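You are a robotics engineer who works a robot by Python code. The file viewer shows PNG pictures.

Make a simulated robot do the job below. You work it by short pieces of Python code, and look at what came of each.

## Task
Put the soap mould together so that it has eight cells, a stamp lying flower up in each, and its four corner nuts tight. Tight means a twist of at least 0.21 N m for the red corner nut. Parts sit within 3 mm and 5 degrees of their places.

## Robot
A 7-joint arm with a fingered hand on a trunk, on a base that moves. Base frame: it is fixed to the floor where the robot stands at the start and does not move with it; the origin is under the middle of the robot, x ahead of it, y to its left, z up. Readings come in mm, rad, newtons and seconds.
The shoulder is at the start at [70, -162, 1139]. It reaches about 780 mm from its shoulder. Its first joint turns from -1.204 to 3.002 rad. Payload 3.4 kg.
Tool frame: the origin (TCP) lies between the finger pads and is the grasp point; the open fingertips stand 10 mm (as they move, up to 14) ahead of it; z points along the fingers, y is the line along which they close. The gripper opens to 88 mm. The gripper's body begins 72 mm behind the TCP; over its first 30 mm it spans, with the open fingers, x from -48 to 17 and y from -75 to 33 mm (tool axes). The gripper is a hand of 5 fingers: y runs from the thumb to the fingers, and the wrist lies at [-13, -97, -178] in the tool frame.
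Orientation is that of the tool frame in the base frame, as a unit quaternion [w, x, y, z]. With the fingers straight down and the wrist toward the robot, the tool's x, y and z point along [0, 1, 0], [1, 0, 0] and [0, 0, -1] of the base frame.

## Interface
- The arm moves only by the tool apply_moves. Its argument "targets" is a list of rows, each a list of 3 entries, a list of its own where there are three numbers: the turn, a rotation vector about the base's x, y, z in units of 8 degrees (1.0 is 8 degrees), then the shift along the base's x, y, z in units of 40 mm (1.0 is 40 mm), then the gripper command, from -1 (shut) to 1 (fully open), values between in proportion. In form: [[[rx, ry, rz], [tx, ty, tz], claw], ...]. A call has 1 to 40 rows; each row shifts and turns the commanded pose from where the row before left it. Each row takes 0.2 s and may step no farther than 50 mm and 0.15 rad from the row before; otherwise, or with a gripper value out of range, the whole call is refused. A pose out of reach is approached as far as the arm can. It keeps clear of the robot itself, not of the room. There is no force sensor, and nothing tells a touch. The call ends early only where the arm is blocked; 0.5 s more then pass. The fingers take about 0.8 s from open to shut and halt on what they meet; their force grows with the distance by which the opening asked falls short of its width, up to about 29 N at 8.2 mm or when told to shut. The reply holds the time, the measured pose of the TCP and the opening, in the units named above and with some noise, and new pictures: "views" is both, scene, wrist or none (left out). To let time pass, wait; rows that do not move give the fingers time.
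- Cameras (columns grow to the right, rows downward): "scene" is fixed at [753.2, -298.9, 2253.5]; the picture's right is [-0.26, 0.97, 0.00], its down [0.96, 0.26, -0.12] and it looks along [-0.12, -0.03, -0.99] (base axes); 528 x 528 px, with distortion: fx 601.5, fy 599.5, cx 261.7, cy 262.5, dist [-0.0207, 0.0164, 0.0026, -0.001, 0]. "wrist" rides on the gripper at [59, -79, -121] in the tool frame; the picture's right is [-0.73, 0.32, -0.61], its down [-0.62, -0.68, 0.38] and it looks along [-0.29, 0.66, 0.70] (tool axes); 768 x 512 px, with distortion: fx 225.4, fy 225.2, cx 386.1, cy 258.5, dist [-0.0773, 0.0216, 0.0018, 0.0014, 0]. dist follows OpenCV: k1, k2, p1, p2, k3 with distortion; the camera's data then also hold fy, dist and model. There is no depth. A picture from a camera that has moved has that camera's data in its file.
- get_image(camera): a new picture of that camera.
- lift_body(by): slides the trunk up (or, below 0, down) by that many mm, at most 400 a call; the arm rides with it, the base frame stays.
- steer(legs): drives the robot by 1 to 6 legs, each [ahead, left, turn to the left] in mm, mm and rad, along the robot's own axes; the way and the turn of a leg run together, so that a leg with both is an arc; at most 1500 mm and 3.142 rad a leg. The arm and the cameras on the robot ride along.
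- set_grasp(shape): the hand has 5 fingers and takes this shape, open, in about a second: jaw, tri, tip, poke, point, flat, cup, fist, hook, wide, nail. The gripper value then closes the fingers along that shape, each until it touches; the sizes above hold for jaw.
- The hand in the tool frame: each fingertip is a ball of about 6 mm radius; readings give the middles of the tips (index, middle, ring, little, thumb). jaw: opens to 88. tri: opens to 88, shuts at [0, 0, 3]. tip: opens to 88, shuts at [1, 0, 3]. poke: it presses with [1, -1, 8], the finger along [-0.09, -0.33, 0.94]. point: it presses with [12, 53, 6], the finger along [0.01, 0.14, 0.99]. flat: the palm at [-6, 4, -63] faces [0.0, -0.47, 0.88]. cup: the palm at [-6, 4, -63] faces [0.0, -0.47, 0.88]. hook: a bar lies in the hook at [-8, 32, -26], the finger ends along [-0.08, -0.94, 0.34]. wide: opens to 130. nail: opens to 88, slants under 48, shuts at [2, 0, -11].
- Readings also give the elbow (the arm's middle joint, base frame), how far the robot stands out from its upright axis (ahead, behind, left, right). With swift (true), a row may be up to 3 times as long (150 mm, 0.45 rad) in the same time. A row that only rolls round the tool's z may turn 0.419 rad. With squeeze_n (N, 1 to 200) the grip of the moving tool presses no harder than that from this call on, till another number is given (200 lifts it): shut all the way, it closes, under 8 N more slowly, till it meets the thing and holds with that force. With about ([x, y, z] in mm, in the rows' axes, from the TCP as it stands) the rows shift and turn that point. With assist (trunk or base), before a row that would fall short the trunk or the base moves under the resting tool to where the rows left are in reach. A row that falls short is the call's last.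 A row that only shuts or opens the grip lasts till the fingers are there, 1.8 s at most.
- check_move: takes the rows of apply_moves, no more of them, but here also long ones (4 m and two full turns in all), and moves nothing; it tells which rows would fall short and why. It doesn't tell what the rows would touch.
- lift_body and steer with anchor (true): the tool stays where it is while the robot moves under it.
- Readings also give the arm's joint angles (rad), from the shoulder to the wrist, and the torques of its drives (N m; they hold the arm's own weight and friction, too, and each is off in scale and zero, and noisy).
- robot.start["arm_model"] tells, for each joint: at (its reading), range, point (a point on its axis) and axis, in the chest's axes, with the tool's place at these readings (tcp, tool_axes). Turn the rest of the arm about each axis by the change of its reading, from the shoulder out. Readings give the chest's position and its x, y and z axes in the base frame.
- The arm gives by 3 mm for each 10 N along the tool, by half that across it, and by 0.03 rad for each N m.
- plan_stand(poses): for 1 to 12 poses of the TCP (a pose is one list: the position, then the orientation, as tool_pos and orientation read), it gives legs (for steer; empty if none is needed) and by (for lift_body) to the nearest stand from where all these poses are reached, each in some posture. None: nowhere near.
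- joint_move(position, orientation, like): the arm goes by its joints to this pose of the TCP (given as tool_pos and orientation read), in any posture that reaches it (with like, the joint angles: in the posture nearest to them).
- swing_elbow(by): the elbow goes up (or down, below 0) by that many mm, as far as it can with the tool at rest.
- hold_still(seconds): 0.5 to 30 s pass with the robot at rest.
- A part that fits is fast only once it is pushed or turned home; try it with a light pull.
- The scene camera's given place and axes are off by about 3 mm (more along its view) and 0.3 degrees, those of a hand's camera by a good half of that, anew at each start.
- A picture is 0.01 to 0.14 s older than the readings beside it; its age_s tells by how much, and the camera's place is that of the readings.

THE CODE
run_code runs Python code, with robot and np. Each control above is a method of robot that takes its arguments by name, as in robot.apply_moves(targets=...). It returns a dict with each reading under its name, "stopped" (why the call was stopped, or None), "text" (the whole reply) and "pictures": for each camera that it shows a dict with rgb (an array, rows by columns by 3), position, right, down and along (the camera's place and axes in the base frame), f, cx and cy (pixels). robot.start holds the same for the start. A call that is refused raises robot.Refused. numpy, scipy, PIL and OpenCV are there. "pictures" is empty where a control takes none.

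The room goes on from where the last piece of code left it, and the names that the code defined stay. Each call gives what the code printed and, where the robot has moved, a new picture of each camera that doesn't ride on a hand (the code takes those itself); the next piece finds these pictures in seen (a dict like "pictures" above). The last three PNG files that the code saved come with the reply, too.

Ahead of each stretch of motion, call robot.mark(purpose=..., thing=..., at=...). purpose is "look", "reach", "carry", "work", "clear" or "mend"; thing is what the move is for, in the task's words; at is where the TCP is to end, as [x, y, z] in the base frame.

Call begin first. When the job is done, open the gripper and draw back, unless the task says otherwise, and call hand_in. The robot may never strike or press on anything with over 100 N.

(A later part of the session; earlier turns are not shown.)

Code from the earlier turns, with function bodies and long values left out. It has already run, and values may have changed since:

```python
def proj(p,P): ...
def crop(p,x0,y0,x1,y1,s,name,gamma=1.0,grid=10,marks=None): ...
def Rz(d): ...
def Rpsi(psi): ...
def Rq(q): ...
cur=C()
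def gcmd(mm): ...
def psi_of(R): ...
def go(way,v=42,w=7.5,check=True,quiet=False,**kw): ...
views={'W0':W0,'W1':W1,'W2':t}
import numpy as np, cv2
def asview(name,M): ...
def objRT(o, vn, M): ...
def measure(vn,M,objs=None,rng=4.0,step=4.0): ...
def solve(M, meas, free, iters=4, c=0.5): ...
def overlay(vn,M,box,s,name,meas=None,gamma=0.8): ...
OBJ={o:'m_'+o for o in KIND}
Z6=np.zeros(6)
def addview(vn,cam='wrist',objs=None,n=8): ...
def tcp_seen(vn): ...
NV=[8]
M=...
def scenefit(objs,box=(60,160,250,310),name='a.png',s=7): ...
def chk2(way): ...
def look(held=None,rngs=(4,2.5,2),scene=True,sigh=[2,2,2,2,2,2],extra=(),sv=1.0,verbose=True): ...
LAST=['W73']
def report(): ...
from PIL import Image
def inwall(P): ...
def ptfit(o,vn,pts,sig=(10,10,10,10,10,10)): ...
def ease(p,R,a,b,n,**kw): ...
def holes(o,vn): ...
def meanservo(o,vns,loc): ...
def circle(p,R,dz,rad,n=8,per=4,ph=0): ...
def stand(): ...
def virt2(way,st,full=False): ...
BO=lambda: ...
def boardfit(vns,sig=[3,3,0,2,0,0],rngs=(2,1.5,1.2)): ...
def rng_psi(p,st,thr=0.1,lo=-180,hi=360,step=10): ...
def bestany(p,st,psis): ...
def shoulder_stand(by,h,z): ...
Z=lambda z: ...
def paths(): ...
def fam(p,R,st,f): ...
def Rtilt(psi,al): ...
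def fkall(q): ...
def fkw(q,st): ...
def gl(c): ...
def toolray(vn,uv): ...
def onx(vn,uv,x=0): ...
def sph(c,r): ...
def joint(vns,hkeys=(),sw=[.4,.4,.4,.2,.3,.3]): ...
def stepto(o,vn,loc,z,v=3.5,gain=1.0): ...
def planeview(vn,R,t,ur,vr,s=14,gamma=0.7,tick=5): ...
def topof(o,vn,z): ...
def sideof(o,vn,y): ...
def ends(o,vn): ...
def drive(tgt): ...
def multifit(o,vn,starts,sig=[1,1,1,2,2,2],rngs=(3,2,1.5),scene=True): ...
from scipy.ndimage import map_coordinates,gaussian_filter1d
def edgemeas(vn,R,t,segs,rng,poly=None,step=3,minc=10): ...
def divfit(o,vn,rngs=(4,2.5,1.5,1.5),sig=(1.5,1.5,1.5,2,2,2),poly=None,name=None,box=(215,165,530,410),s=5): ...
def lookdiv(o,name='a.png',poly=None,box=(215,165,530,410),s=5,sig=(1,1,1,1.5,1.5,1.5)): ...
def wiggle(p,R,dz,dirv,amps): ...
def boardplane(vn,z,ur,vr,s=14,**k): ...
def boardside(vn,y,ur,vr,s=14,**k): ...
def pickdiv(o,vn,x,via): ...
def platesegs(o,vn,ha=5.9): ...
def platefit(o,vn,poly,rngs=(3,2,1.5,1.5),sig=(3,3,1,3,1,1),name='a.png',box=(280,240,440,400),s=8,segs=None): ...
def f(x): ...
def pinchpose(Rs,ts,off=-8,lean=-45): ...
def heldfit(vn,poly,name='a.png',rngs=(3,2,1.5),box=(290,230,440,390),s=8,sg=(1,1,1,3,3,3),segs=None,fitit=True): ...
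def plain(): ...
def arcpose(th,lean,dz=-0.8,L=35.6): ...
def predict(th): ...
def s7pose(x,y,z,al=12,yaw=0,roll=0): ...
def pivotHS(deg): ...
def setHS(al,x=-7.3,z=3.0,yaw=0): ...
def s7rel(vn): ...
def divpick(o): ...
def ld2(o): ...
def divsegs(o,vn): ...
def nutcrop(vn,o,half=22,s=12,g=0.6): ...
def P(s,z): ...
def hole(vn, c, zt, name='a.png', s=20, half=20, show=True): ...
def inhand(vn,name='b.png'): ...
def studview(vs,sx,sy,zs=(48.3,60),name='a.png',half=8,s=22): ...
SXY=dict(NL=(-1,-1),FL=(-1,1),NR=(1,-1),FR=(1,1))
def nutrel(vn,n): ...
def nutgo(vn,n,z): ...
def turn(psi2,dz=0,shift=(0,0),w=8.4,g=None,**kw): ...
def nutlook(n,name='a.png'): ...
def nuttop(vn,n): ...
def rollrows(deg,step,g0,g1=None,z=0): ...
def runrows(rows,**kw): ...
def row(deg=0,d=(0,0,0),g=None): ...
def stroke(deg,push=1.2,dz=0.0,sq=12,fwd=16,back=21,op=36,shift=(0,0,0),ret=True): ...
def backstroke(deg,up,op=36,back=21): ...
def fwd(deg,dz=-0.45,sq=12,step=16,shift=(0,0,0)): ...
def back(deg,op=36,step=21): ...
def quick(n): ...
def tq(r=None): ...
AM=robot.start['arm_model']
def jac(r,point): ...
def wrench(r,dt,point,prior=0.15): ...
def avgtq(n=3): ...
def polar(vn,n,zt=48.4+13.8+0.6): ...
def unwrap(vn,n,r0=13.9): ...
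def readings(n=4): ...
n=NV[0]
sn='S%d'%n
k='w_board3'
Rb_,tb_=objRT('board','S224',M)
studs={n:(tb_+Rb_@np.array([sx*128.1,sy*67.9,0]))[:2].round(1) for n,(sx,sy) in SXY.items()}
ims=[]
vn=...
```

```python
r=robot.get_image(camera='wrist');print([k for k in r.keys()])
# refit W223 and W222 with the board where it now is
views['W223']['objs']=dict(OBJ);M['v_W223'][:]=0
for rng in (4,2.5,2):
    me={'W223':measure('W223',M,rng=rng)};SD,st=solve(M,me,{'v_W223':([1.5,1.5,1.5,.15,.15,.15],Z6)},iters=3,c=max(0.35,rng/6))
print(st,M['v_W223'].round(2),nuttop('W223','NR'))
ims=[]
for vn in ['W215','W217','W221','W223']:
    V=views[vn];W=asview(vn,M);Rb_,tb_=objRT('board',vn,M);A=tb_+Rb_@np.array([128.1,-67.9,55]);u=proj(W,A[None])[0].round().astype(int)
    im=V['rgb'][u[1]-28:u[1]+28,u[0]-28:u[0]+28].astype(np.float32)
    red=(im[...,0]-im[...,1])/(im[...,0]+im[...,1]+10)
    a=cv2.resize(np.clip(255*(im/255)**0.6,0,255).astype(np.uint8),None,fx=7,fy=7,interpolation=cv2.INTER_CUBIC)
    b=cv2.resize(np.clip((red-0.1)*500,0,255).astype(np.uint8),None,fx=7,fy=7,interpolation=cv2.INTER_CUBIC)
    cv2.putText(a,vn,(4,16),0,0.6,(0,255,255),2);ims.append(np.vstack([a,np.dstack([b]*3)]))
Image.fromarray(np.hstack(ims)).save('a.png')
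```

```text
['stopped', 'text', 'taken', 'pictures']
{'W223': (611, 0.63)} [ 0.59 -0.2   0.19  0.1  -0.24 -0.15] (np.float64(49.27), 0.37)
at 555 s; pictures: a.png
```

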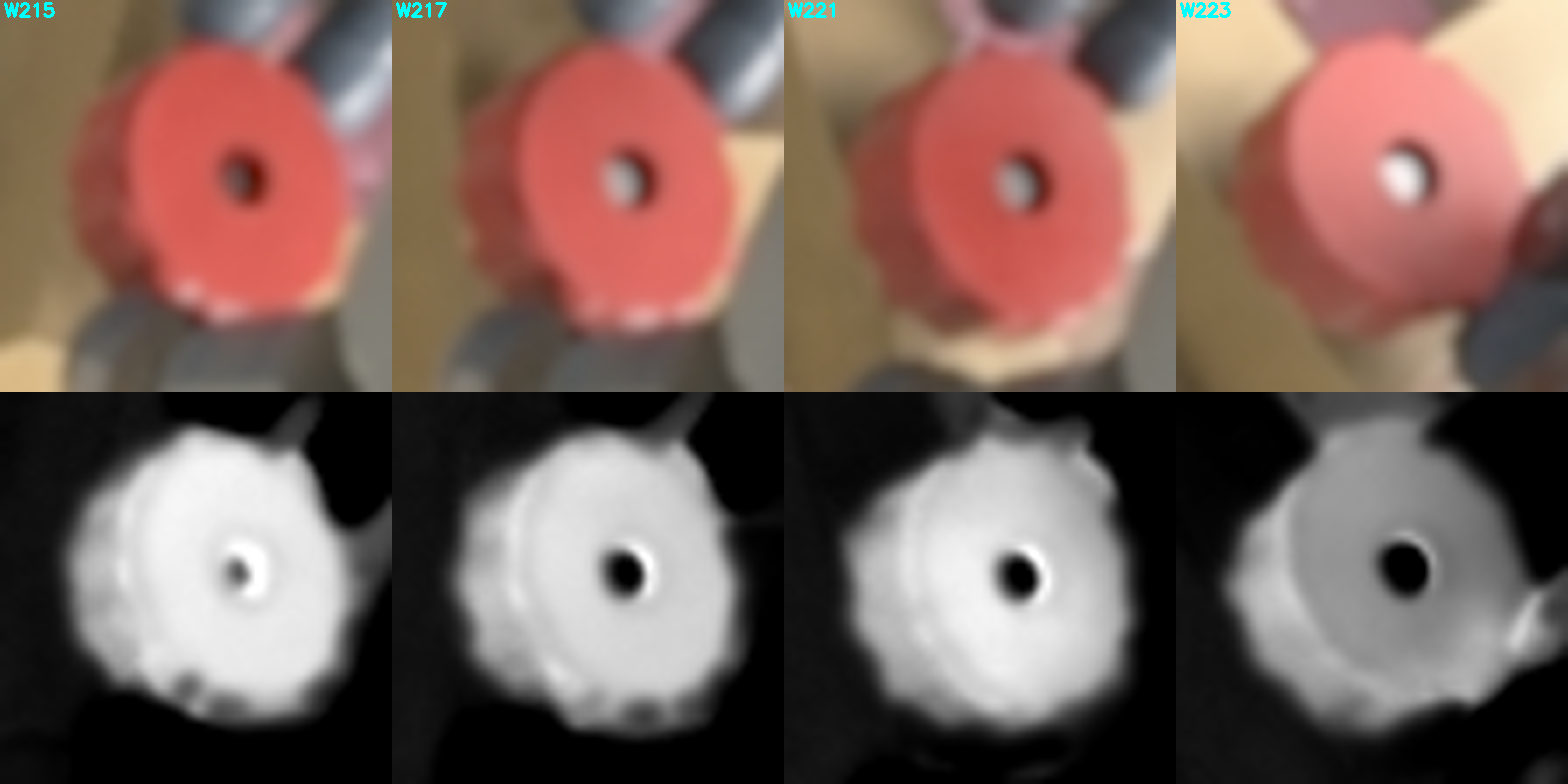

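```python
def ribphase(vn,n,zb=49.0,zt=61.6,plot=None,span=62):
    V=asview(vn,M);Rb_,tb_=objRT('board',vn,M);sx,sy=SXY[n];A=np.array([sx*128.1,sy*67.9,0.])
    im=V['rgb'].astype(np.float32);ch=(im[...,0]-1.25*im[...,1])
    d=Rb_.T@(np.array(V['position'])-tb_)-A;a0=np.degrees(np.arctan2(d[1],d[0]));out=[]
    for z,ac in((zb,a0),(zt,a0+180)):
        th=np.radians(ac+np.arange(-span,span+.1,1.0));rr=np.arange(10.5,18,0.1);T,Rr=np.meshgrid(th,rr)
        Pw=tb_+(A+np.c_[(Rr*np.cos(T)).ravel(),(Rr*np.sin(T)).ravel(),z+0*T.ravel()])@Rb_.T
        uv=proj(V,Pw);I=map_coordinates(ch,uv[:,::-1].T,order=3).reshape(T.shape)
        ins=I[:8].mean(0);ou=I[-12:].mean(0);f=np.clip((I-ou)/(ins-ou+1e-6),0,1);e=10.5+f.sum(0)*0.1;ok=(ins-ou)>18
        x=(th-th.mean());X=np.c_[np.cos(12*th),np.sin(12*th),x**0,x,x**2,x**3,x**4]
        w=ok*1.0
        if ok.sum()<40: out.append(None);continue
        for it in range(5):
            c=np.linalg.lstsq(X*w[:,None],e*w,rcond=None)[0];res=e-X@c;w=ok/np.sqrt(1+(res/0.15)**2)
        out.append((round(np.degrees(np.arctan2(c[1],c[0]))/12%30,1),round(np.hypot(c[0],c[1]),2),round(np.median(abs(res[ok])),2),round(c[2],1)))
        if plot is not None: plot.append((vn,np.degrees(th),e,X@c))
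    return out
pl=[]
for vn in ['W213','W215','W216','W217','W218','W219','W220','W221','W223']:
    print(vn,round(psi_of(views[vn]['cmd'][1])),[tuple(float(y) for y in x) if x else None for x in ribphase(vn,'NR',plot=pl)])
im=np.full((150*9,1400,3),255,np.uint8);names=[]
for vn,th,e,f in pl:
    if vn not in names: names.append(vn)
    y0=names.index(vn)*150+75;xs=((th%360)*3.8+10).astype(int)
    for x,a,b in zip(xs,e,f): cv2.circle(im,(int(x),int(y0-(a-13.8)*40)),2,(0,0,0),-1);cv2.circle(im,(int(x),int(y0-(b-13.8)*40)),1,(255,0,0),-1)
    cv2.putText(im,vn,(4,y0),0,0.5,(0,0,255),1)
for a in range(0,360,30): im[::3,int(a*3.8+10)]=(0,160,0)
Image.fromarray(im).save('a.png')
```

```text
W213 68 [(11.8, 0.13, 0.07, 11.8), (17.7, 0.09, 0.06, 15.1)]
W215 68 [(5.9, 0.05, 0.02, 11.9), (12.3, 0.1, 0.07, 14.8)]
W216 -100 [(13.7, 0.09, 0.09, 12.0), (0.7, 0.23, 0.09, 14.5)]
W217 46 [(19.6, 0.16, 0.06, 12.2), (26.9, 0.18, 0.07, 14.3)]
W218 46 [(24.2, 0.15, 0.06, 12.1), (26.8, 0.26, 0.05, 14.3)]
W219 30 [(24.6, 0.13, 0.08, 12.2), (27.4, 0.09, 0.09, 14.5)]
W220 30 [(23.3, 0.17, 0.08, 12.2), (25.8, 0.08, 0.07, 14.7)]
W221 30 [(20.1, 0.08, 0.09, 12.0), (27.1, 0.24, 0.07, 14.2)]
W223 6 [(20.5, 0.1, 0.08, 12.2), (26.1, 0.13, 0.08, 13.8)]
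at 555 s; pictures: a.png
```

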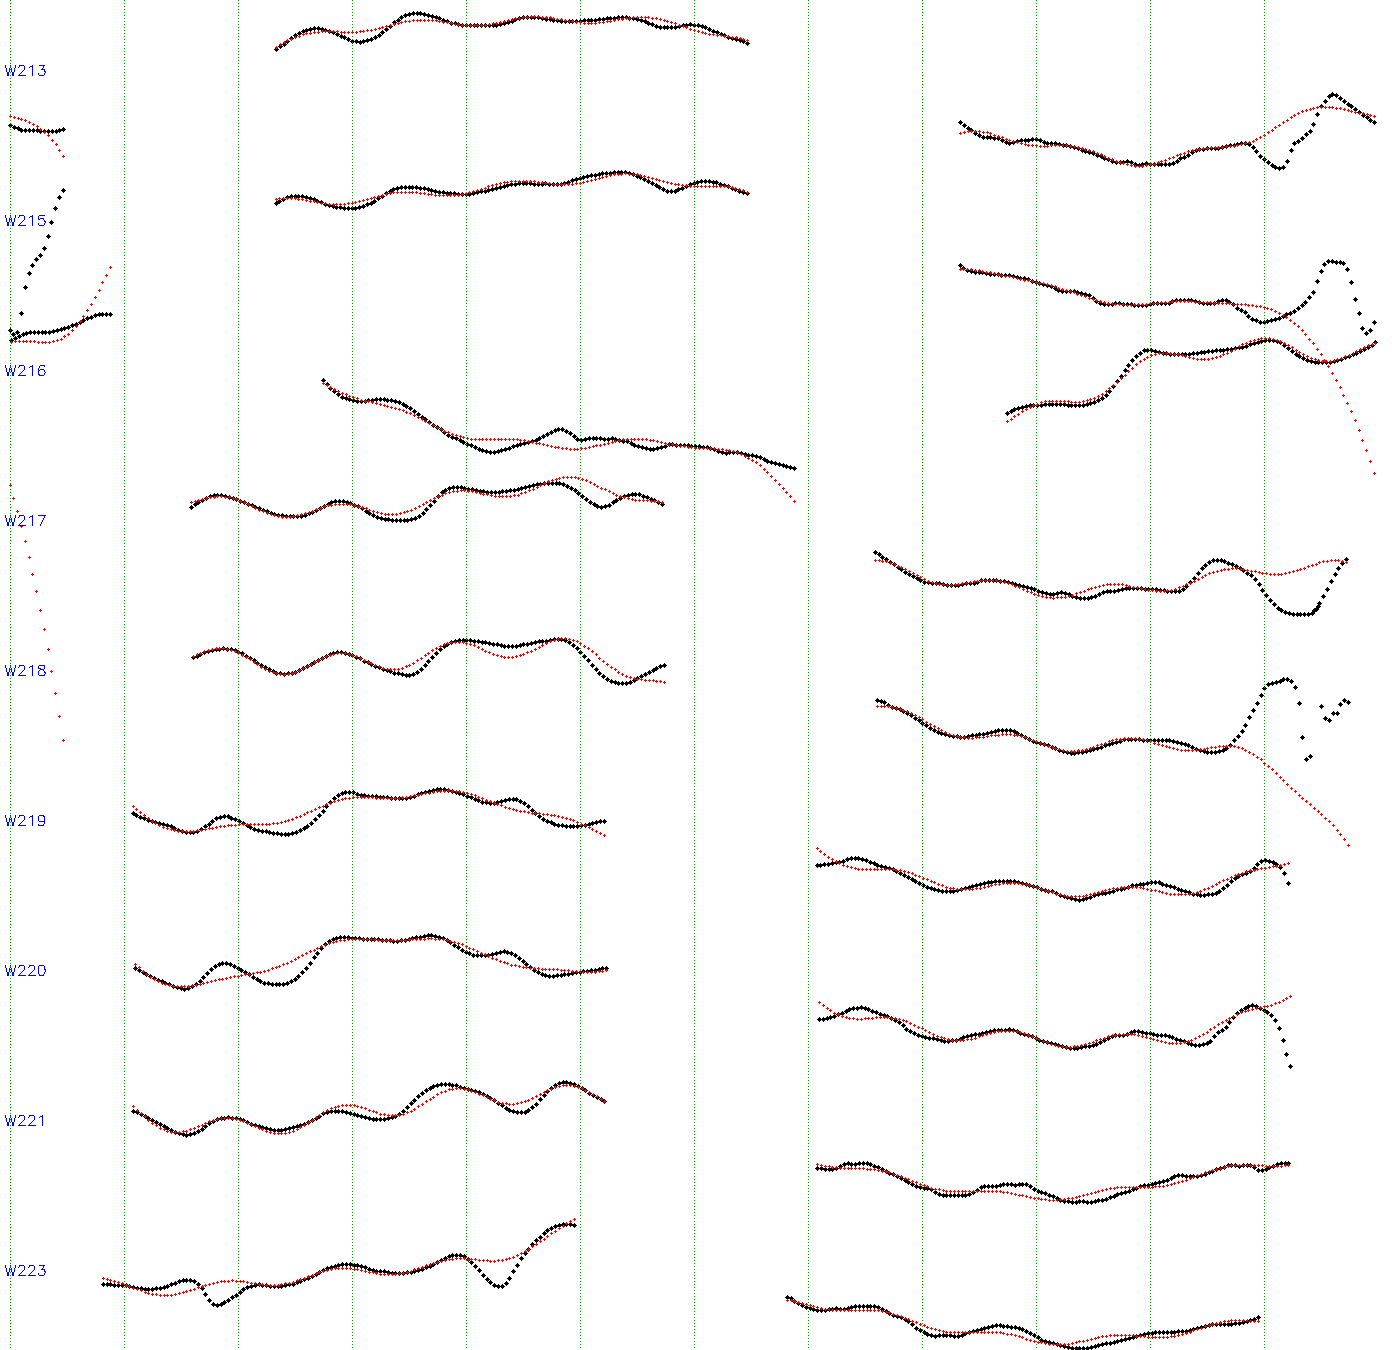

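```python
RL=[]
def logr(r,tag=''):
    RL.append((tag,r));return r
Rb_,tb_=objRT('board','W223',M)
def studw(n,z=0,vn=None):
    Rb_,tb_=objRT('board',vn or LAST[0],M);sx,sy=SXY[n];return tb_+Rb_@np.array([sx*128.1,sy*67.9,z])
ps,Rs=tcp_seen('W223');off=cur.p-ps;print('cmd-seen',off.round(2))
A=studw('NR',59.4,'W223');print(A.round(1))
R50=Rpsi(50);tgt=A+off-R50@np.array([-1.5,0.5,0])
p1=cur.p+cur.R@np.array([-5,0,0])+Z*18
robot.mark(purpose='mend',thing='red corner nut (near right): regrip',at=[float(x) for x in tgt])
r=go([(p1,6,-1,20),(tgt+Z*19,50,gcmd(42),14)],squeeze_n=15)
LAST[0]=None
vn=look(None,scene=False)
ps,Rs=tcp_seen(vn);print((Rs.T@(studw('NR',59.4,vn)-ps)).round(2),cur.r['fingertips'],nuttop(vn,'NR'),ribphase(vn,'NR'))
crop(views[vn],280,220,460,390,5,'a.png',0.9)
```

```text
cmd-seen [-0.97  3.22 -1.38]
[ 501.7 -715.8  899.2]
Traceback (most recent call last):
  File "code274", line 11, in <module>
    p1=cur.p+cur.R@np.array([-5,0,0])+Z*18
                                      ~^~~
TypeError: unsupported operand type(s) for *: 'function' and 'int'
at 555 s; pictures: none, as the robot has not moved
```

```python
print(Z(1))
off=np.array([-1.5,1.9,-1.2]);tgt=A+off-R50@np.array([-1.5,0.5,0])
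p1=cur.p+cur.R@np.array([-5,0,0])+Z(18)
robot.mark(purpose='mend',thing='red corner nut (near right): regrip',at=[float(x) for x in tgt])
r=go([(p1,6,-1,20),(tgt+Z(19),50,gcmd(42),14)],squeeze_n=15)
LAST[0]=None
vn=look(None,scene=False)
ps,Rs=tcp_seen(vn);print((Rs.T@(studw('NR',59.4,vn)-ps)).round(2),cur.r['fingertips'],nuttop(vn,'NR'),ribphase(vn,'NR'))
crop(views[vn],280,220,460,390,5,'a.png',0.9)
```

```text
[0 0 1]
t 556.5 pos [500.5, -714.0, 918.0] d [ 1.7 -0.6  1. ] psi 50.0 dR [-0.1 -0.2  0. ] gap 40.1 stopped None
   q [-0.401, 1.991, -1.566, 1.525, 1.061, 1.204, 0.283] tq [-0.46, 12.83, -2.1, -2.65, 0.18, 0.61, 0.06]
W225 {'W225': (290, 0.48)} {'W225': 0} [193, 193, 193, 193, 194]
   v_W225 [-0.09 -0.96 -0.4  -0.02 -0.16 -0.03] [0.22 0.25 0.36 0.09 0.09 0.07]
[-1.84  1.42 19.09] [[6.9, 26.4, 3.9], [-7.5, 27.1, 3.0], [-21.1, -5.4, -47.0], [-29.7, -6.7, -52.0], [0.1, -26.7, 2.9]] (np.float64(75.45), -0.95) [(np.float64(23.6), np.float64(0.12), np.float64(0.07), np.float64(12.2)), (np.float64(25.1), np.float64(0.16), np.float64(0.03), np.float64(14.2))]
at 556 s; pictures: scene, a.png
```

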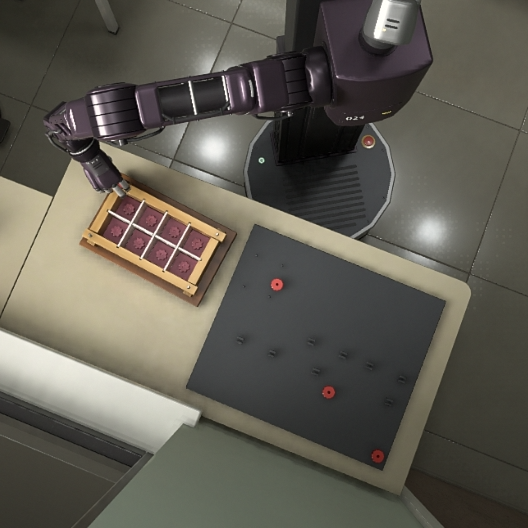

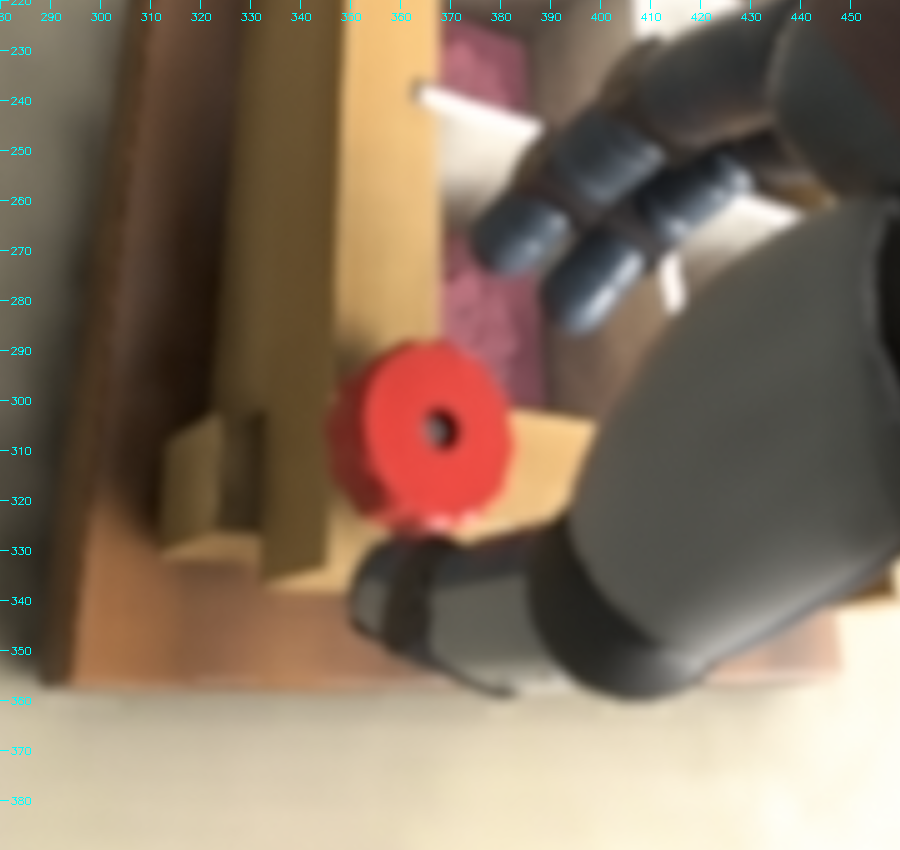

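```python
def turnp(deg,piv,dx=0,dz=0,w=8.4,g=None,**kw):
    h=np.array([piv[0],piv[1],0.]);ax=cur.p+cur.R@h;n=int(np.ceil(abs(deg)/w-1e-6));way=[]
    for i in range(1,n+1):
        f=i/n;R=Rz(deg*f)@cur.R;way.append((ax+Z(dz*f)-R@(h-[dx*f,0,0]),R,g,50))
    return go(way,w=8.55,**kw)
def rd(tag,n=2,pic=None):
    O=[cur.r]
    for i in range(n-1): O.append(robot.hold_still(seconds=0.5))
    cur.r=O[-1]
    for o in O:
        RL.append((tag,o,cur.p.copy(),cur.R.copy()))
        t=np.array(o['fingertips'])[:,:2]
        print(tag,'dpsi %.2f'%((psi_of(Rq(o['orientation']))-psi_of(cur.R)+180)%360-180),'tq',o['joint torques'],'tips',t[[0,1,4] if o['shape']!='jaw' else [0,1,2,4]].tolist())
    if pic:
        vn=look(None,scene=False,verbose=False);ps,Rs=tcp_seen(vn);h=inhand(vn,None);s=Rs.T@(studw(pic,59.4,vn)-ps)
        print('     ',vn,'stud in tool',s.round(2),'hole',h.round(2),'v',M['v_'+vn].round(2),'dpsi',round((psi_of(Rs)-psi_of(cur.R)+180)%360-180,2));return vn
tgt=cur.p+cur.R@np.array([-0.35,1.0,19.1])
robot.mark(purpose='work',thing='red corner nut (near right): tighten',at=[float(x) for x in tgt])
r=go([(tgt,50,gcmd(34),10)],squeeze_n=15,quiet=True)
rd('open',3,'NR')
r=runrows([row(0,(0,0,0),-1)],squeeze_n=18)
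rd('shut',2,'NR')
for i in range(2):
    r=turnp(-8,(-1.5,0.4),g=-1,squeeze_n=18,quiet=True);vn=rd('t%d'%(8*i+8),2,'NR')
crop(views[vn],300,240,440,370,6,'a.png',0.8)
```

```text
open dpsi 0.01 tq [0.44, 12.83, -2.03, -2.42, 0.26, 0.49, -0.02] tips [[6.4, 22.5], [-6.7, 23.1], [-0.1, -24.5]]
open dpsi 0.01 tq [0.13, 13.65, -2.54, -2.63, 0.18, 0.65, 0.02] tips [[6.8, 23.7], [-6.7, 23.1], [-0.1, -24.5]]
open dpsi 0.01 tq [-0.06, 13.48, -2.19, -2.53, 0.19, 0.56, 0.02] tips [[6.8, 23.7], [-6.7, 23.1], [-0.1, -24.5]]
      W226 stud in tool [-1.21 -0.85  0.29] hole [-1.72 -0.28 -2.4 ] v [ 0.19 -0.8  -0.2  -0.03 -0.21  0.18] dpsi 0.27
t 559.6 pos [503.0, -714.7, 898.3] d [ 3.3 -1.9  0.4] psi 50.0 dR [ 0.1 -0.1  0. ] gap 22.1 stopped None
   q [-0.443, 1.941, -1.511, 1.494, 1.075, 1.182, 0.272] tq [0.27, 13.37, -1.7, -2.29, 0.33, 0.8, 0.01]
shut dpsi 0.01 tq [0.27, 13.37, -1.7, -2.29, 0.33, 0.8, 0.01] tips [[6.8, 14.5], [-7.0, 15.1], [-0.1, -17.8]]
shut dpsi 0.01 tq [0.3, 13.63, -1.56, -2.94, 0.42, 0.76, 0.04] tips [[7.3, 14.9], [-8.4, 15.2], [-1.2, -17.4]]
      W227 stud in tool [-1.56 -0.53  0.27] hole [-2.11  0.27 -2.4 ] v [ 0.34 -0.64 -0.16  0.   -0.16  0.14] dpsi 0.29
t8 dpsi 0.35 tq [0.73, 13.91, -2.24, -3.17, 0.84, 0.57, 0.1] tips [[7.3, 14.9], [-8.4, 15.2], [-2.9, -18.1]]
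t8 dpsi 0.46 tq [-0.1, 14.24, -2.11, -3.47, 0.65, 0.46, 0.06] tips [[7.3, 14.9], [-8.4, 15.2], [-2.9, -18.1]]
      W228 stud in tool [-2.11 -0.35 -0.05] hole [-2.58  0.81 -2.4 ] v [-0.81  0.68 -0.79  0.03 -0.22  0.01] dpsi 0.49
t16 dpsi 0.31 tq [0.58, 14.54, -2.26, -3.48, 0.99, 0.28, 0.07] tips [[7.0, 13.3], [-8.3, 15.8], [-0.4, -17.9]]
t16 dpsi 0.21 tq [0.17, 14.09, -2.1, -3.84, 1.04, 0.24, 0.03] tips [[7.0, 13.3], [-8.3, 15.8], [-0.4, -17.9]]
      W229 stud in tool [-3.41 -0.79 -0.45] hole [-4.08  0.7  -2.41] v [-1.44 -0.29 -0.61  0.05 -0.18  0.04] dpsi 0.3
at 562 s; pictures: scene, a.png
```

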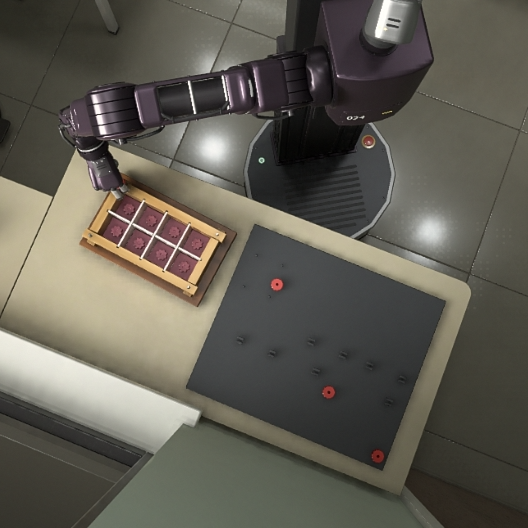

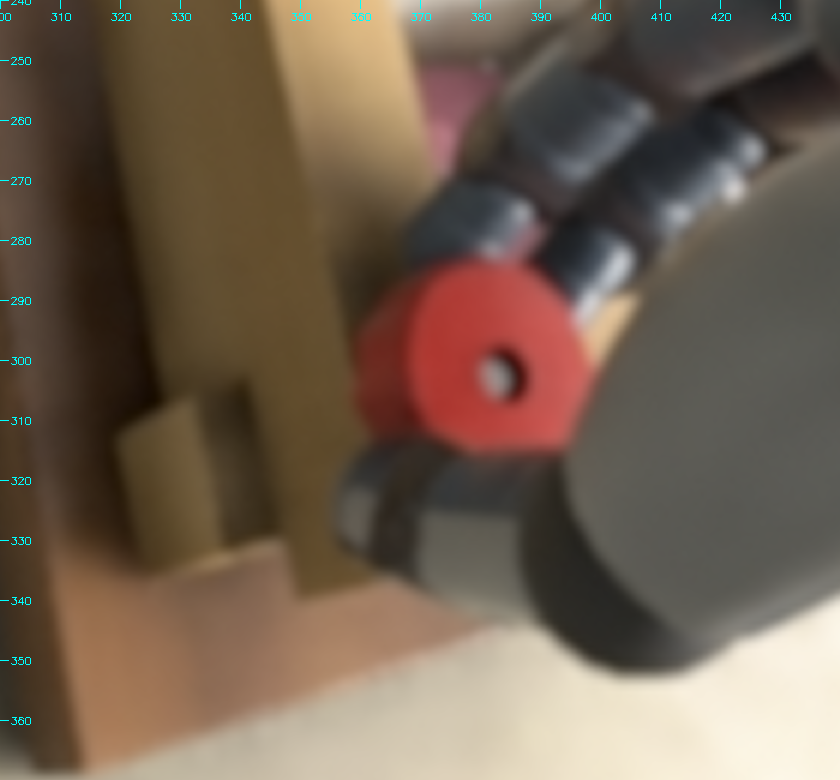

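```python
np.set_printoptions(suppress=True,linewidth=200)
J,tcp=jac(cur.r,cur.p);print(tcp.round(1),cur.p.round(1))
Rt=cur.R;Jt=np.c_[J[:,:3]@Rt,J[:,3:]@Rt];print(Jt.round(3))
J,tcp=jac(cur.r,tcp);Jt=np.c_[J[:,:3]@Rt,J[:,3:]@Rt];print(Jt.round(3))
print(AM)
print(robot.start['text'][:3000])
```

```text
[ 500.9 -712.6  898.1] [ 499.9 -712.5  897.9]
[[-0.047  0.306 -0.039 -0.988 -0.152  0.001]
 [-0.29   0.106 -0.354  0.14  -0.911 -0.388]
 [-0.005  0.426  0.021 -0.936  0.006 -0.351]
 [ 0.363  0.021  0.081 -0.139  0.912  0.387]
 [-0.157  0.062 -0.022 -0.283 -0.411  0.867]
 [ 0.063  0.165 -0.096 -0.948  0.254 -0.189]
 [ 0.03   0.01  -0.008  0.005  0.608  0.794]]
[[-0.047  0.306 -0.04  -0.988 -0.152  0.001]
 [-0.29   0.106 -0.354  0.14  -0.911 -0.388]
 [-0.005  0.426  0.02  -0.936  0.006 -0.351]
 [ 0.363  0.021  0.081 -0.139  0.912  0.387]
 [-0.158  0.062 -0.022 -0.283 -0.411  0.867]
 [ 0.064  0.165 -0.097 -0.948  0.254 -0.189]
 [ 0.03   0.01  -0.008  0.005  0.608  0.794]]
{'at': [2.41152, 0.18466, -1.70484, 1.94587, 1.71531, -1.40988, 1.73678], 'range': [[-1.15192, 2.96706], [-0.40143, 2.56563], [-2.56563, 2.56563], [0.03491, 2.51327], [-2.86234, 2.86234], [-1.41372, 1.41372], [-3.00197, 3.00197]], 'point': [[69.4, -94.2, 0.1], [69.4, -160.8, 0.2], [130.1, -177.7, 68.1], [278.1, -189.6, 227.9], [294.9, -102.9, 229.0], [288.8, 69.9, 188.9], [321.9, 70.0, 145.0]], 'axis': [[0.0, -1.0, 0.0008], [0.7455, -0.0005, -0.6665], [0.6552, -0.1831, 0.733], [-0.7225, 0.1318, 0.6787], [-0.0345, 0.9735, -0.2259], [0.7874, 0.1657, 0.5937], [0.602, 0.0006, -0.7985]], 'slides': [False, False, False, False, False, False, False], 'tcp': [385.7, 82.6, 11.1], 'tool_axes': [[-0.0008, 1.0, 0.0001], [1.0, 0.0008, 0.0002], [0.0002, 0.0001, -1.0]]}
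time: 0.0
tool_pos: [386.6, 80.6, 1148.8]
orientation: [0.0, 0.707, 0.707, 0.0]
finger_gap: 87.5
shape: jaw
fingertips: [[5.1, 48.6, 2.1], [-9.4, 50.3, 3.3], [-23.4, 49.5, 0.1], [-36.0, 47.7, -15.9], [-0.1, -49.4, 1.5]]
joint angles: [2.412, 0.185, -1.705, 1.946, 1.716, -1.41, 1.737]
joint torques: [8.24, 2.7, 3.08, -3.82, -0.41, 0.05, 0.02]
elbow: [277.7, -189.6, 1363.9]
trunk travel left (down, up): [-625.0, 315.0]
robot x, y, heading: [1.6, -4.0, 0.004]
stands out: [451.0, 261.0, 261.0, 261.0]
chest position: [0.2, -0.5, 1138.2]
chest axes: [[1.0, 0.0, -0.0005], [0.0, 1.0, 0.0008], [0.0005, -0.0008, 1.0]]
at 562 s; pictures: none, as the robot has not moved
```

```python
def wr(tag,base,nut=(-2,0,3),use=(0,1,2,3,4,5,6),big=1.5):
    L=[x for x in RL if x[0]==tag];B=[x for x in RL if x[0]==base]
    dt=np.mean([tq(x[1]) for x in L],0)-np.mean([tq(x[1]) for x in B],0);r=L[-1][1];Rt=L[-1][3]
    J,tcp=jac(r,np.zeros(3));J,tcp=jac(r,tcp+Rt@np.array(nut,float));J=np.c_[J[:,:3]@Rt,J[:,3:]@Rt]
    sg=np.array([0.5*big,0.6*big,0.4*big,0.4*big,0.07,0.08,0.03]);u=list(use)
    A=np.vstack([(J/sg[:,None])[u],np.eye(6)[3:5]/0.03,np.eye(6)[2:3]/3]);b=np.r_[(dt/sg)[u],0,0,0]
    C=np.linalg.inv(A.T@A);w=C@A.T@b;print(tag,'F',w[:3].round(1),'T %.3f +- %.3f'%(w[5],C[5,5]**.5),'res',(J@w-dt).round(2));return w
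for t in('shut','t8','t16'): wr(t,'open')
for vn in ['W226','W227','W228','W229']: print(vn,ribphase(vn,'NR'))
ims=[]
for vn in ['W227','W228','W229']:
    V=views[vn];im=V['rgb'][250:350,335:435].astype(np.float32);im=(255*(np.clip(im,0,255)/255)**0.6).astype(np.uint8);im=cv2.resize(im,None,fx=5,fy=5,interpolation=cv2.INTER_CUBIC)
    im[::50,::4]=(0,255,0);im[::4,::50]=(0,255,0);cv2.putText(im,vn,(4,16),0,0.6,(0,255,255),2);ims.append(im)
Image.fromarray(np.hstack(ims)).save('a.png')
```

```text
shut F [-0.4  1.3 -0.2] T 0.025 +- 0.038 res [ 0.31  0.06 -0.07  0.08 -0.   -0.   -0.  ]
t8 F [-2.2  0.2 -0.7] T 0.172 +- 0.038 res [ 0.15  0.09  0.09  0.04 -0.   -0.01  0.  ]
t16 F [-3.9  0.2  0.4] T 0.212 +- 0.038 res [ 0.02 -0.08 -0.04 -0.17 -0.    0.    0.  ]
W226 [(np.float64(23.6), np.float64(0.15), np.float64(0.09), np.float64(12.0)), (np.float64(24.1), np.float64(0.19), np.float64(0.12), np.float64(14.4))]
W227 [(np.float64(21.7), np.float64(0.13), np.float64(0.03), np.float64(12.0)), (np.float64(23.0), np.float64(0.17), np.float64(0.06), np.float64(14.3))]
W228 [(np.float64(19.7), np.float64(0.13), np.float64(0.05), np.float64(12.1)), (np.float64(18.5), np.float64(0.11), np.float64(0.07), np.float64(14.1))]
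W229 [(np.float64(16.7), np.float64(0.12), np.float64(0.01), np.float64(11.6)), (np.float64(24.5), np.float64(0.05), np.float64(0.07), np.float64(14.1))]
at 562 s; pictures: a.png
```

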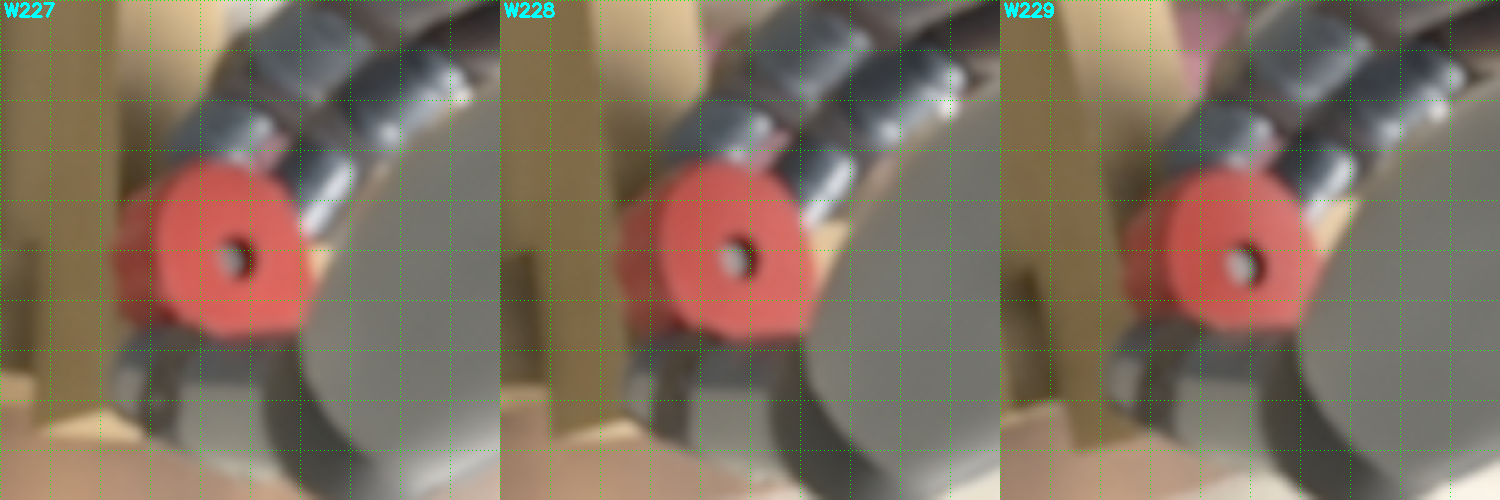

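```python
r=turnp(-8,(-2.5,0.4),dx=-1.0,g=-1,squeeze_n=23,quiet=True);vn=rd('t24',2,'NR');wr('t24','open')
crop(views[vn],300,240,440,370,6,'a.png',0.8)
```

```text
t24 dpsi 0.24 tq [0.34, 14.8, -2.44, -4.15, 1.24, 0.11, 0.03] tips [[7.7, 11.7], [-4.4, 15.8], [-1.3, -17.4]]
t24 dpsi -0.01 tq [-0.06, 14.59, -2.32, -4.1, 1.11, 0.25, 0.01] tips [[7.7, 11.7], [-4.1, 15.9], [-1.3, -17.4]]
      W230 stud in tool [-2.81 -0.53 -0.25] hole [-3.55  0.67 -2.41] v [-0.43  0.21 -1.42  0.01 -0.15  0.05] dpsi -0.04
t24 F [-5.   0.2  0.4] T 0.216 +- 0.038 res [ 0.11 -0.16 -0.12 -0.15 -0.    0.    0.  ]
at 563 s; pictures: scene, a.png
```

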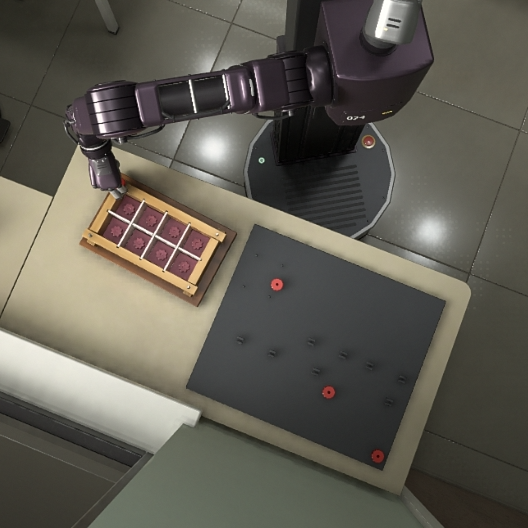

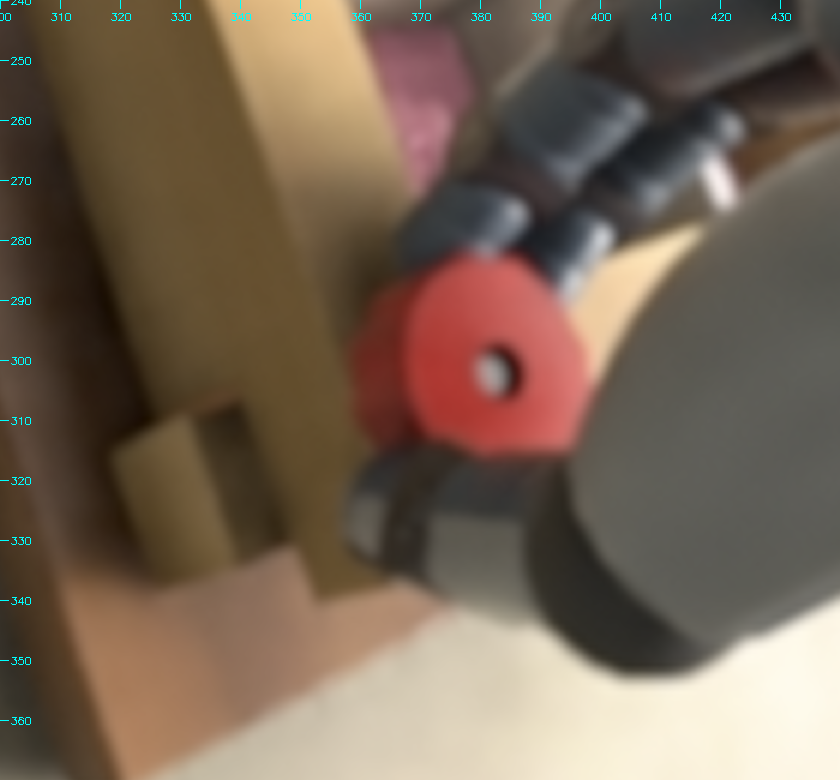

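```python
def wr2(r,Rt,dt,nut,big=1.5):
    J,tcp=jac(r,np.zeros(3));J,tcp=jac(r,tcp+Rt@np.array(nut,float));J=np.c_[J[:,:3]@Rt,J[:,3:]@Rt]
    sg=np.array([0.5*big,0.6*big,0.4*big,0.4*big,0.07,0.08,0.03])
    A=np.vstack([(J/sg[:,None]),np.eye(6)[3:5]/0.03,np.eye(6)[2:3]/3]);b=np.r_[(dt/sg),0,0,0]
    C=np.linalg.inv(A.T@A);w=C@A.T@b;print('F',w[:3].round(1),'T %.3f +- %.3f'%(w[5],C[5,5]**.5),'res',(J@w-dt).round(2));return w
base=np.mean([tq(x[1]) for x in RL if x[0]=='open'],0);print(base.round(2))
r6=dict(cur.r);r6['joint angles']=[-0.353, 1.986, -1.644, 1.74, 1.62, 1.021, 0.442]
for name,t,nut in (('end of stroke',[-1.52, 13.92, -4.46, -2.54, 0.37, -0.13, 0.06],(0,0,3)),('creep',[-0.82,12.91,-3.09,-1.22,-0.09,0.41,0.13],(2,0,3)),('eject',[-0.03, 11.43, -0.79, 0.14, -0.68, 1.37, 0.45],(4,0,3)),('lean',[0.17,11.78,-1.31,-0.63,-0.455,0.88,0.105],(20.7,8.6,3))):
    print(name,end=' ');wr2(r6,Rpsi(6),np.array(t)-base,nut,big=4)
sn=scenefit([],name=None)
```

```text
[ 0.17 13.32 -2.25 -2.53  0.21  0.57  0.01]
end of stroke F [-1.8 -3.6 -0.8] T 0.175 +- 0.038 res [ 0.48 -0.76  0.35 -0.07  0.   -0.   -0.  ]
creep F [ 1.8 -2.1 -0.5] T 0.109 +- 0.039 res [ 0.57 -0.3   0.29 -0.39 -0.   -0.    0.  ]
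eject F [ 8.2  0.6 -0.5] T 0.216 +- 0.039 res [ 1.23  0.32  0.27  0.07 -0.   -0.01 -0.  ]
lean F [ 4.3 -0.2  0.3] T 0.006 +- 0.042 res [ 0.36  0.42 -0.18 -0.37 -0.   -0.    0.  ]
{'S231': (60, 0.1)}
   w_board3 [ 594.17 -605.31  839.79 -102.69    0.      0.  ] [0.17 0.58 0.08]
at 563 s; pictures: none, as the robot has not moved
```

```python
M['w_board3'][:]=[596.15,-605.81,839.79,-102.71,0,0]
r=turnp(-8,(-3,0.4),g=-1,squeeze_n=26,quiet=True);vn=rd('t32',2,'NR');w=wr('t32','open')
crop(views[vn],300,240,440,370,6,'a.png',0.8)
if w[5]>0.27:
    robot.mark(purpose='clear',thing='red corner nut (near right)',at=[float(x) for x in cur.p])
    r=runrows([row(0,(0,0,0),gcmd(40))],squeeze_n=20);rd('open2',3,'NR');wr('t32','open2');wr('t24','open2');wr('t16','open2')
```

```text
t32 dpsi 0.39 tq [-0.06, 14.57, -2.31, -3.83, 1.35, 0.05, 0.0] tips [[7.5, 13.1], [-4.1, 15.9], [-1.3, -17.4]]
t32 dpsi 0.39 tq [-0.33, 14.16, -2.5, -4.08, 1.16, 0.2, 0.11] tips [[7.5, 13.1], [-4.1, 15.9], [-1.3, -17.4]]
      W232 stud in tool [-3.3  -1.12 -1.04] hole [-3.96  0.71 -2.42] v [ 1.   -1.66 -1.7   0.09 -0.25 -0.12] dpsi 0.29
t32 F [-5.3  0.7  1.2] T 0.276 +- 0.038 res [ 0.32 -0.1  -0.25 -0.36 -0.01  0.01  0.  ]
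t 566.0 pos [502.9, -712.9, 898.3] d [1.9 0.  0.4] psi 18.0 dR [ 0.3 -0.1 -0. ] gap 40.6 stopped None
   q [-0.358, 1.995, -1.599, 1.74, 1.494, 1.03, 0.353] tq [-0.33, 13.27, -2.23, -2.14, 0.2, 0.56, 0.0]
open2 dpsi -0.02 tq [-0.33, 13.27, -2.23, -2.14, 0.2, 0.56, 0.0] tips [[6.8, 26.5], [-6.7, 25.7], [0.1, -26.7]]
open2 dpsi -0.02 tq [-0.34, 12.92, -2.15, -2.25, 0.2, 0.54, 0.04] tips [[6.8, 26.5], [-6.7, 25.7], [0.1, -26.7]]
open2 dpsi -0.02 tq [-0.26, 12.98, -2.18, -2.24, 0.18, 0.55, 0.03] tips [[6.8, 26.5], [-6.7, 25.7], [0.1, -26.7]]
      W233 stud in tool [-1.47 -1.7  -1.6 ] hole [-2.54  0.57 -2.41] v [ 0.07 -0.2  -0.33  0.08 -0.24 -0.09] dpsi -0.01
t32 F [-5.5  0.8  1. ] T 0.258 +- 0.038 res [-0.14 -0.21 -0.17 -0.16 -0.    0.01  0.  ]
t24 F [-5.2  0.3  0.1] T 0.198 +- 0.038 res [-0.35 -0.26 -0.06  0.05  0.01  0.01 -0.  ]
t16 F [-4.1  0.2  0.1] T 0.194 +- 0.038 res [-0.44 -0.16  0.02  0.04  0.01  0.01 -0.  ]
at 567 s; pictures: scene, a.png
```

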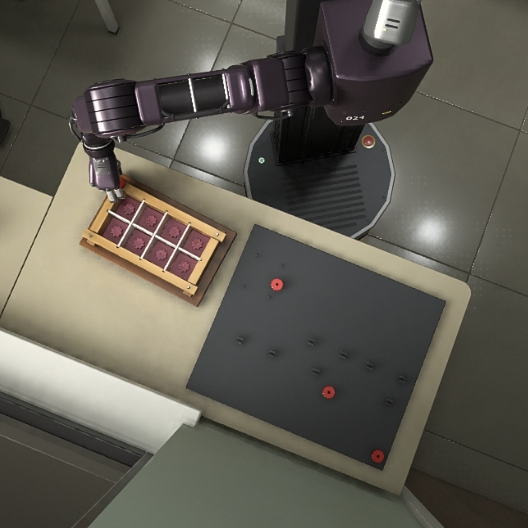

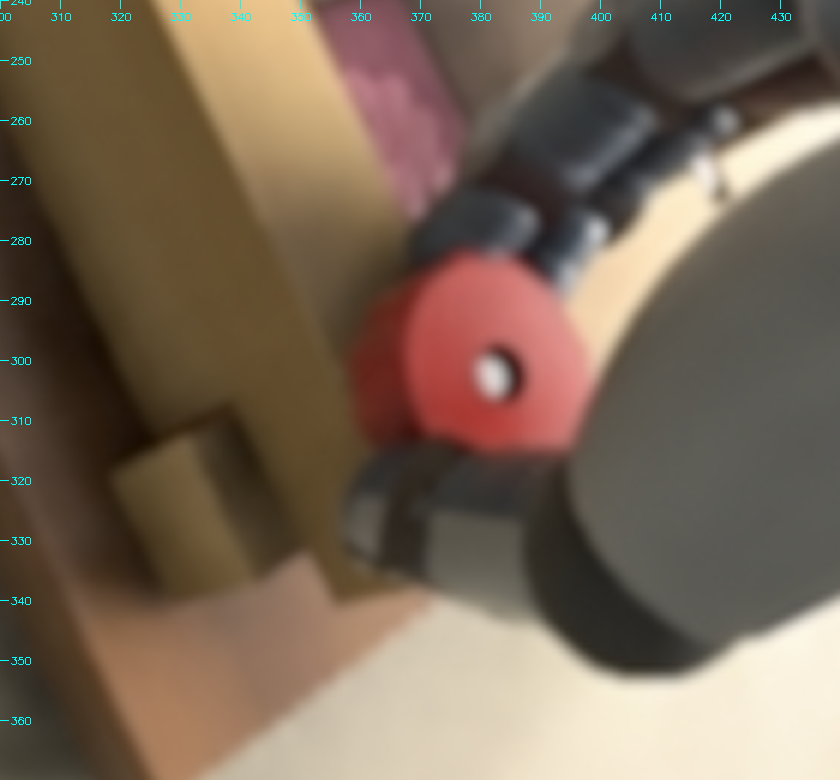

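```python
def newboard(vns=(),name=None,verbose=True):
    old=OBJ['board'];k='w_board_%d'%NV[0];M[k]=M[old].copy();OBJ['board']=k
    n=NV[0];NV[0]+=1;sn='S%d'%n;addview(sn,'scene',dict(OBJ),n=4)
    for v in vns: views[v]['objs']['board']=k
    for sig,rng in((5,2.5),(3,1.5),(3,1.2)):
        fr={k:([sig,sig,0,3,0,0],M[k].copy())}
        me={sn:measure(sn,M,rng=rng,objs=BO())};SD,st=solve(M,me,fr,c=.35)
    if verbose: print(sn,M[k][:4].round(2),'change',(M[k]-M[old])[[0,1,3]].round(2),st)
    for v in vns:
        for rng in (3,2,2):
            me={v:measure(v,M,rng=rng)};SD,st=solve(M,me,{'v_'+v:([1.5,1.5,1.5,.15,.15,.15],Z6)},iters=3,c=max(0.35,rng/6))
        if verbose: print(v,st,M['v_'+v].round(2))
    if name: overlay(sn,M,(60,160,250,310),6,name,1)
    return sn
sn=newboard(['W233','W232'],'b.png')
pl=[]
for vn in ['W221','W223','W225','W226','W228','W229','W230','W232','W233']:
    print(vn,round(psi_of(views[vn]['cmd'][1])),[tuple(float(y) for y in x) if x else None for x in ribphase(vn,'NR',plot=pl)],nuttop(vn,'NR'))
def ribplot(pl,name='a.png'):
    names=[]
    for x in pl:
        if x[0] not in names: names.append(x[0])
    im=np.full((130*len(names)+60,1400,3),255,np.uint8)
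    for vn,th,e,f in pl:
        y0=names.index(vn)*130+75;xs=((th%360)*3.8+10).astype(int);m=np.median(e)
        for x,a,b in zip(xs,e,f): cv2.circle(im,(int(x),int(y0-(a-m)*50)),2,(0,0,0),-1)
        cv2.putText(im,vn,(4,y0),0,0.5,(0,0,255),1)
    for a in range(0,360,30): im[::3,int(a*3.8+10)]=(0,160,0)
    Image.fromarray(im).save(name)
ribplot(pl)
```

```text
S234 [ 596.32 -605.87  839.79 -102.61] change [ 0.17 -0.06  0.1 ] {'S234': (445, 0.29)}
W233 {'W233': (503, 0.65)} [ 0.32 -0.39 -0.31  0.08 -0.23 -0.01]
W232 {'W232': (477, 0.59)} [ 1.32 -1.84 -1.77  0.1  -0.25 -0.04]
W221 30 [(20.1, 0.08, 0.09, 12.0), (27.1, 0.24, 0.07, 14.2)] (np.float64(49.25), -0.01)
W223 6 [(20.4, 0.09, 0.08, 12.2), (26.1, 0.13, 0.08, 13.8)] (np.float64(49.29), 0.37)
W225 50 [(23.6, 0.12, 0.07, 12.2), (25.1, 0.16, 0.03, 14.2)] (np.float64(75.47), -0.94)
W226 50 [(23.6, 0.15, 0.09, 12.0), (24.1, 0.19, 0.12, 14.5)] (np.float64(49.18), 0.06)
W228 42 [(19.7, 0.13, 0.05, 12.1), (18.5, 0.11, 0.07, 14.1)] (np.float64(49.36), -0.31)
W229 34 [(16.7, 0.12, 0.01, 11.6), (24.5, 0.05, 0.07, 14.1)] (np.float64(49.41), -0.36)
W230 26 [(18.8, 0.13, 0.01, 12.2), (29.9, 0.07, 0.14, 14.0)] (np.float64(49.41), -0.12)
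W232 18 [(12.0, 0.21, 0.02, 12.4), (25.4, 0.2, 0.07, 13.4)] (np.float64(49.09), -0.6)
W233 18 [(19.2, 0.1, 0.13, 12.2), (24.1, 0.21, 0.12, 13.5)] (np.float64(49.28), -0.49)
at 567 s; pictures: b.png, a.png
```

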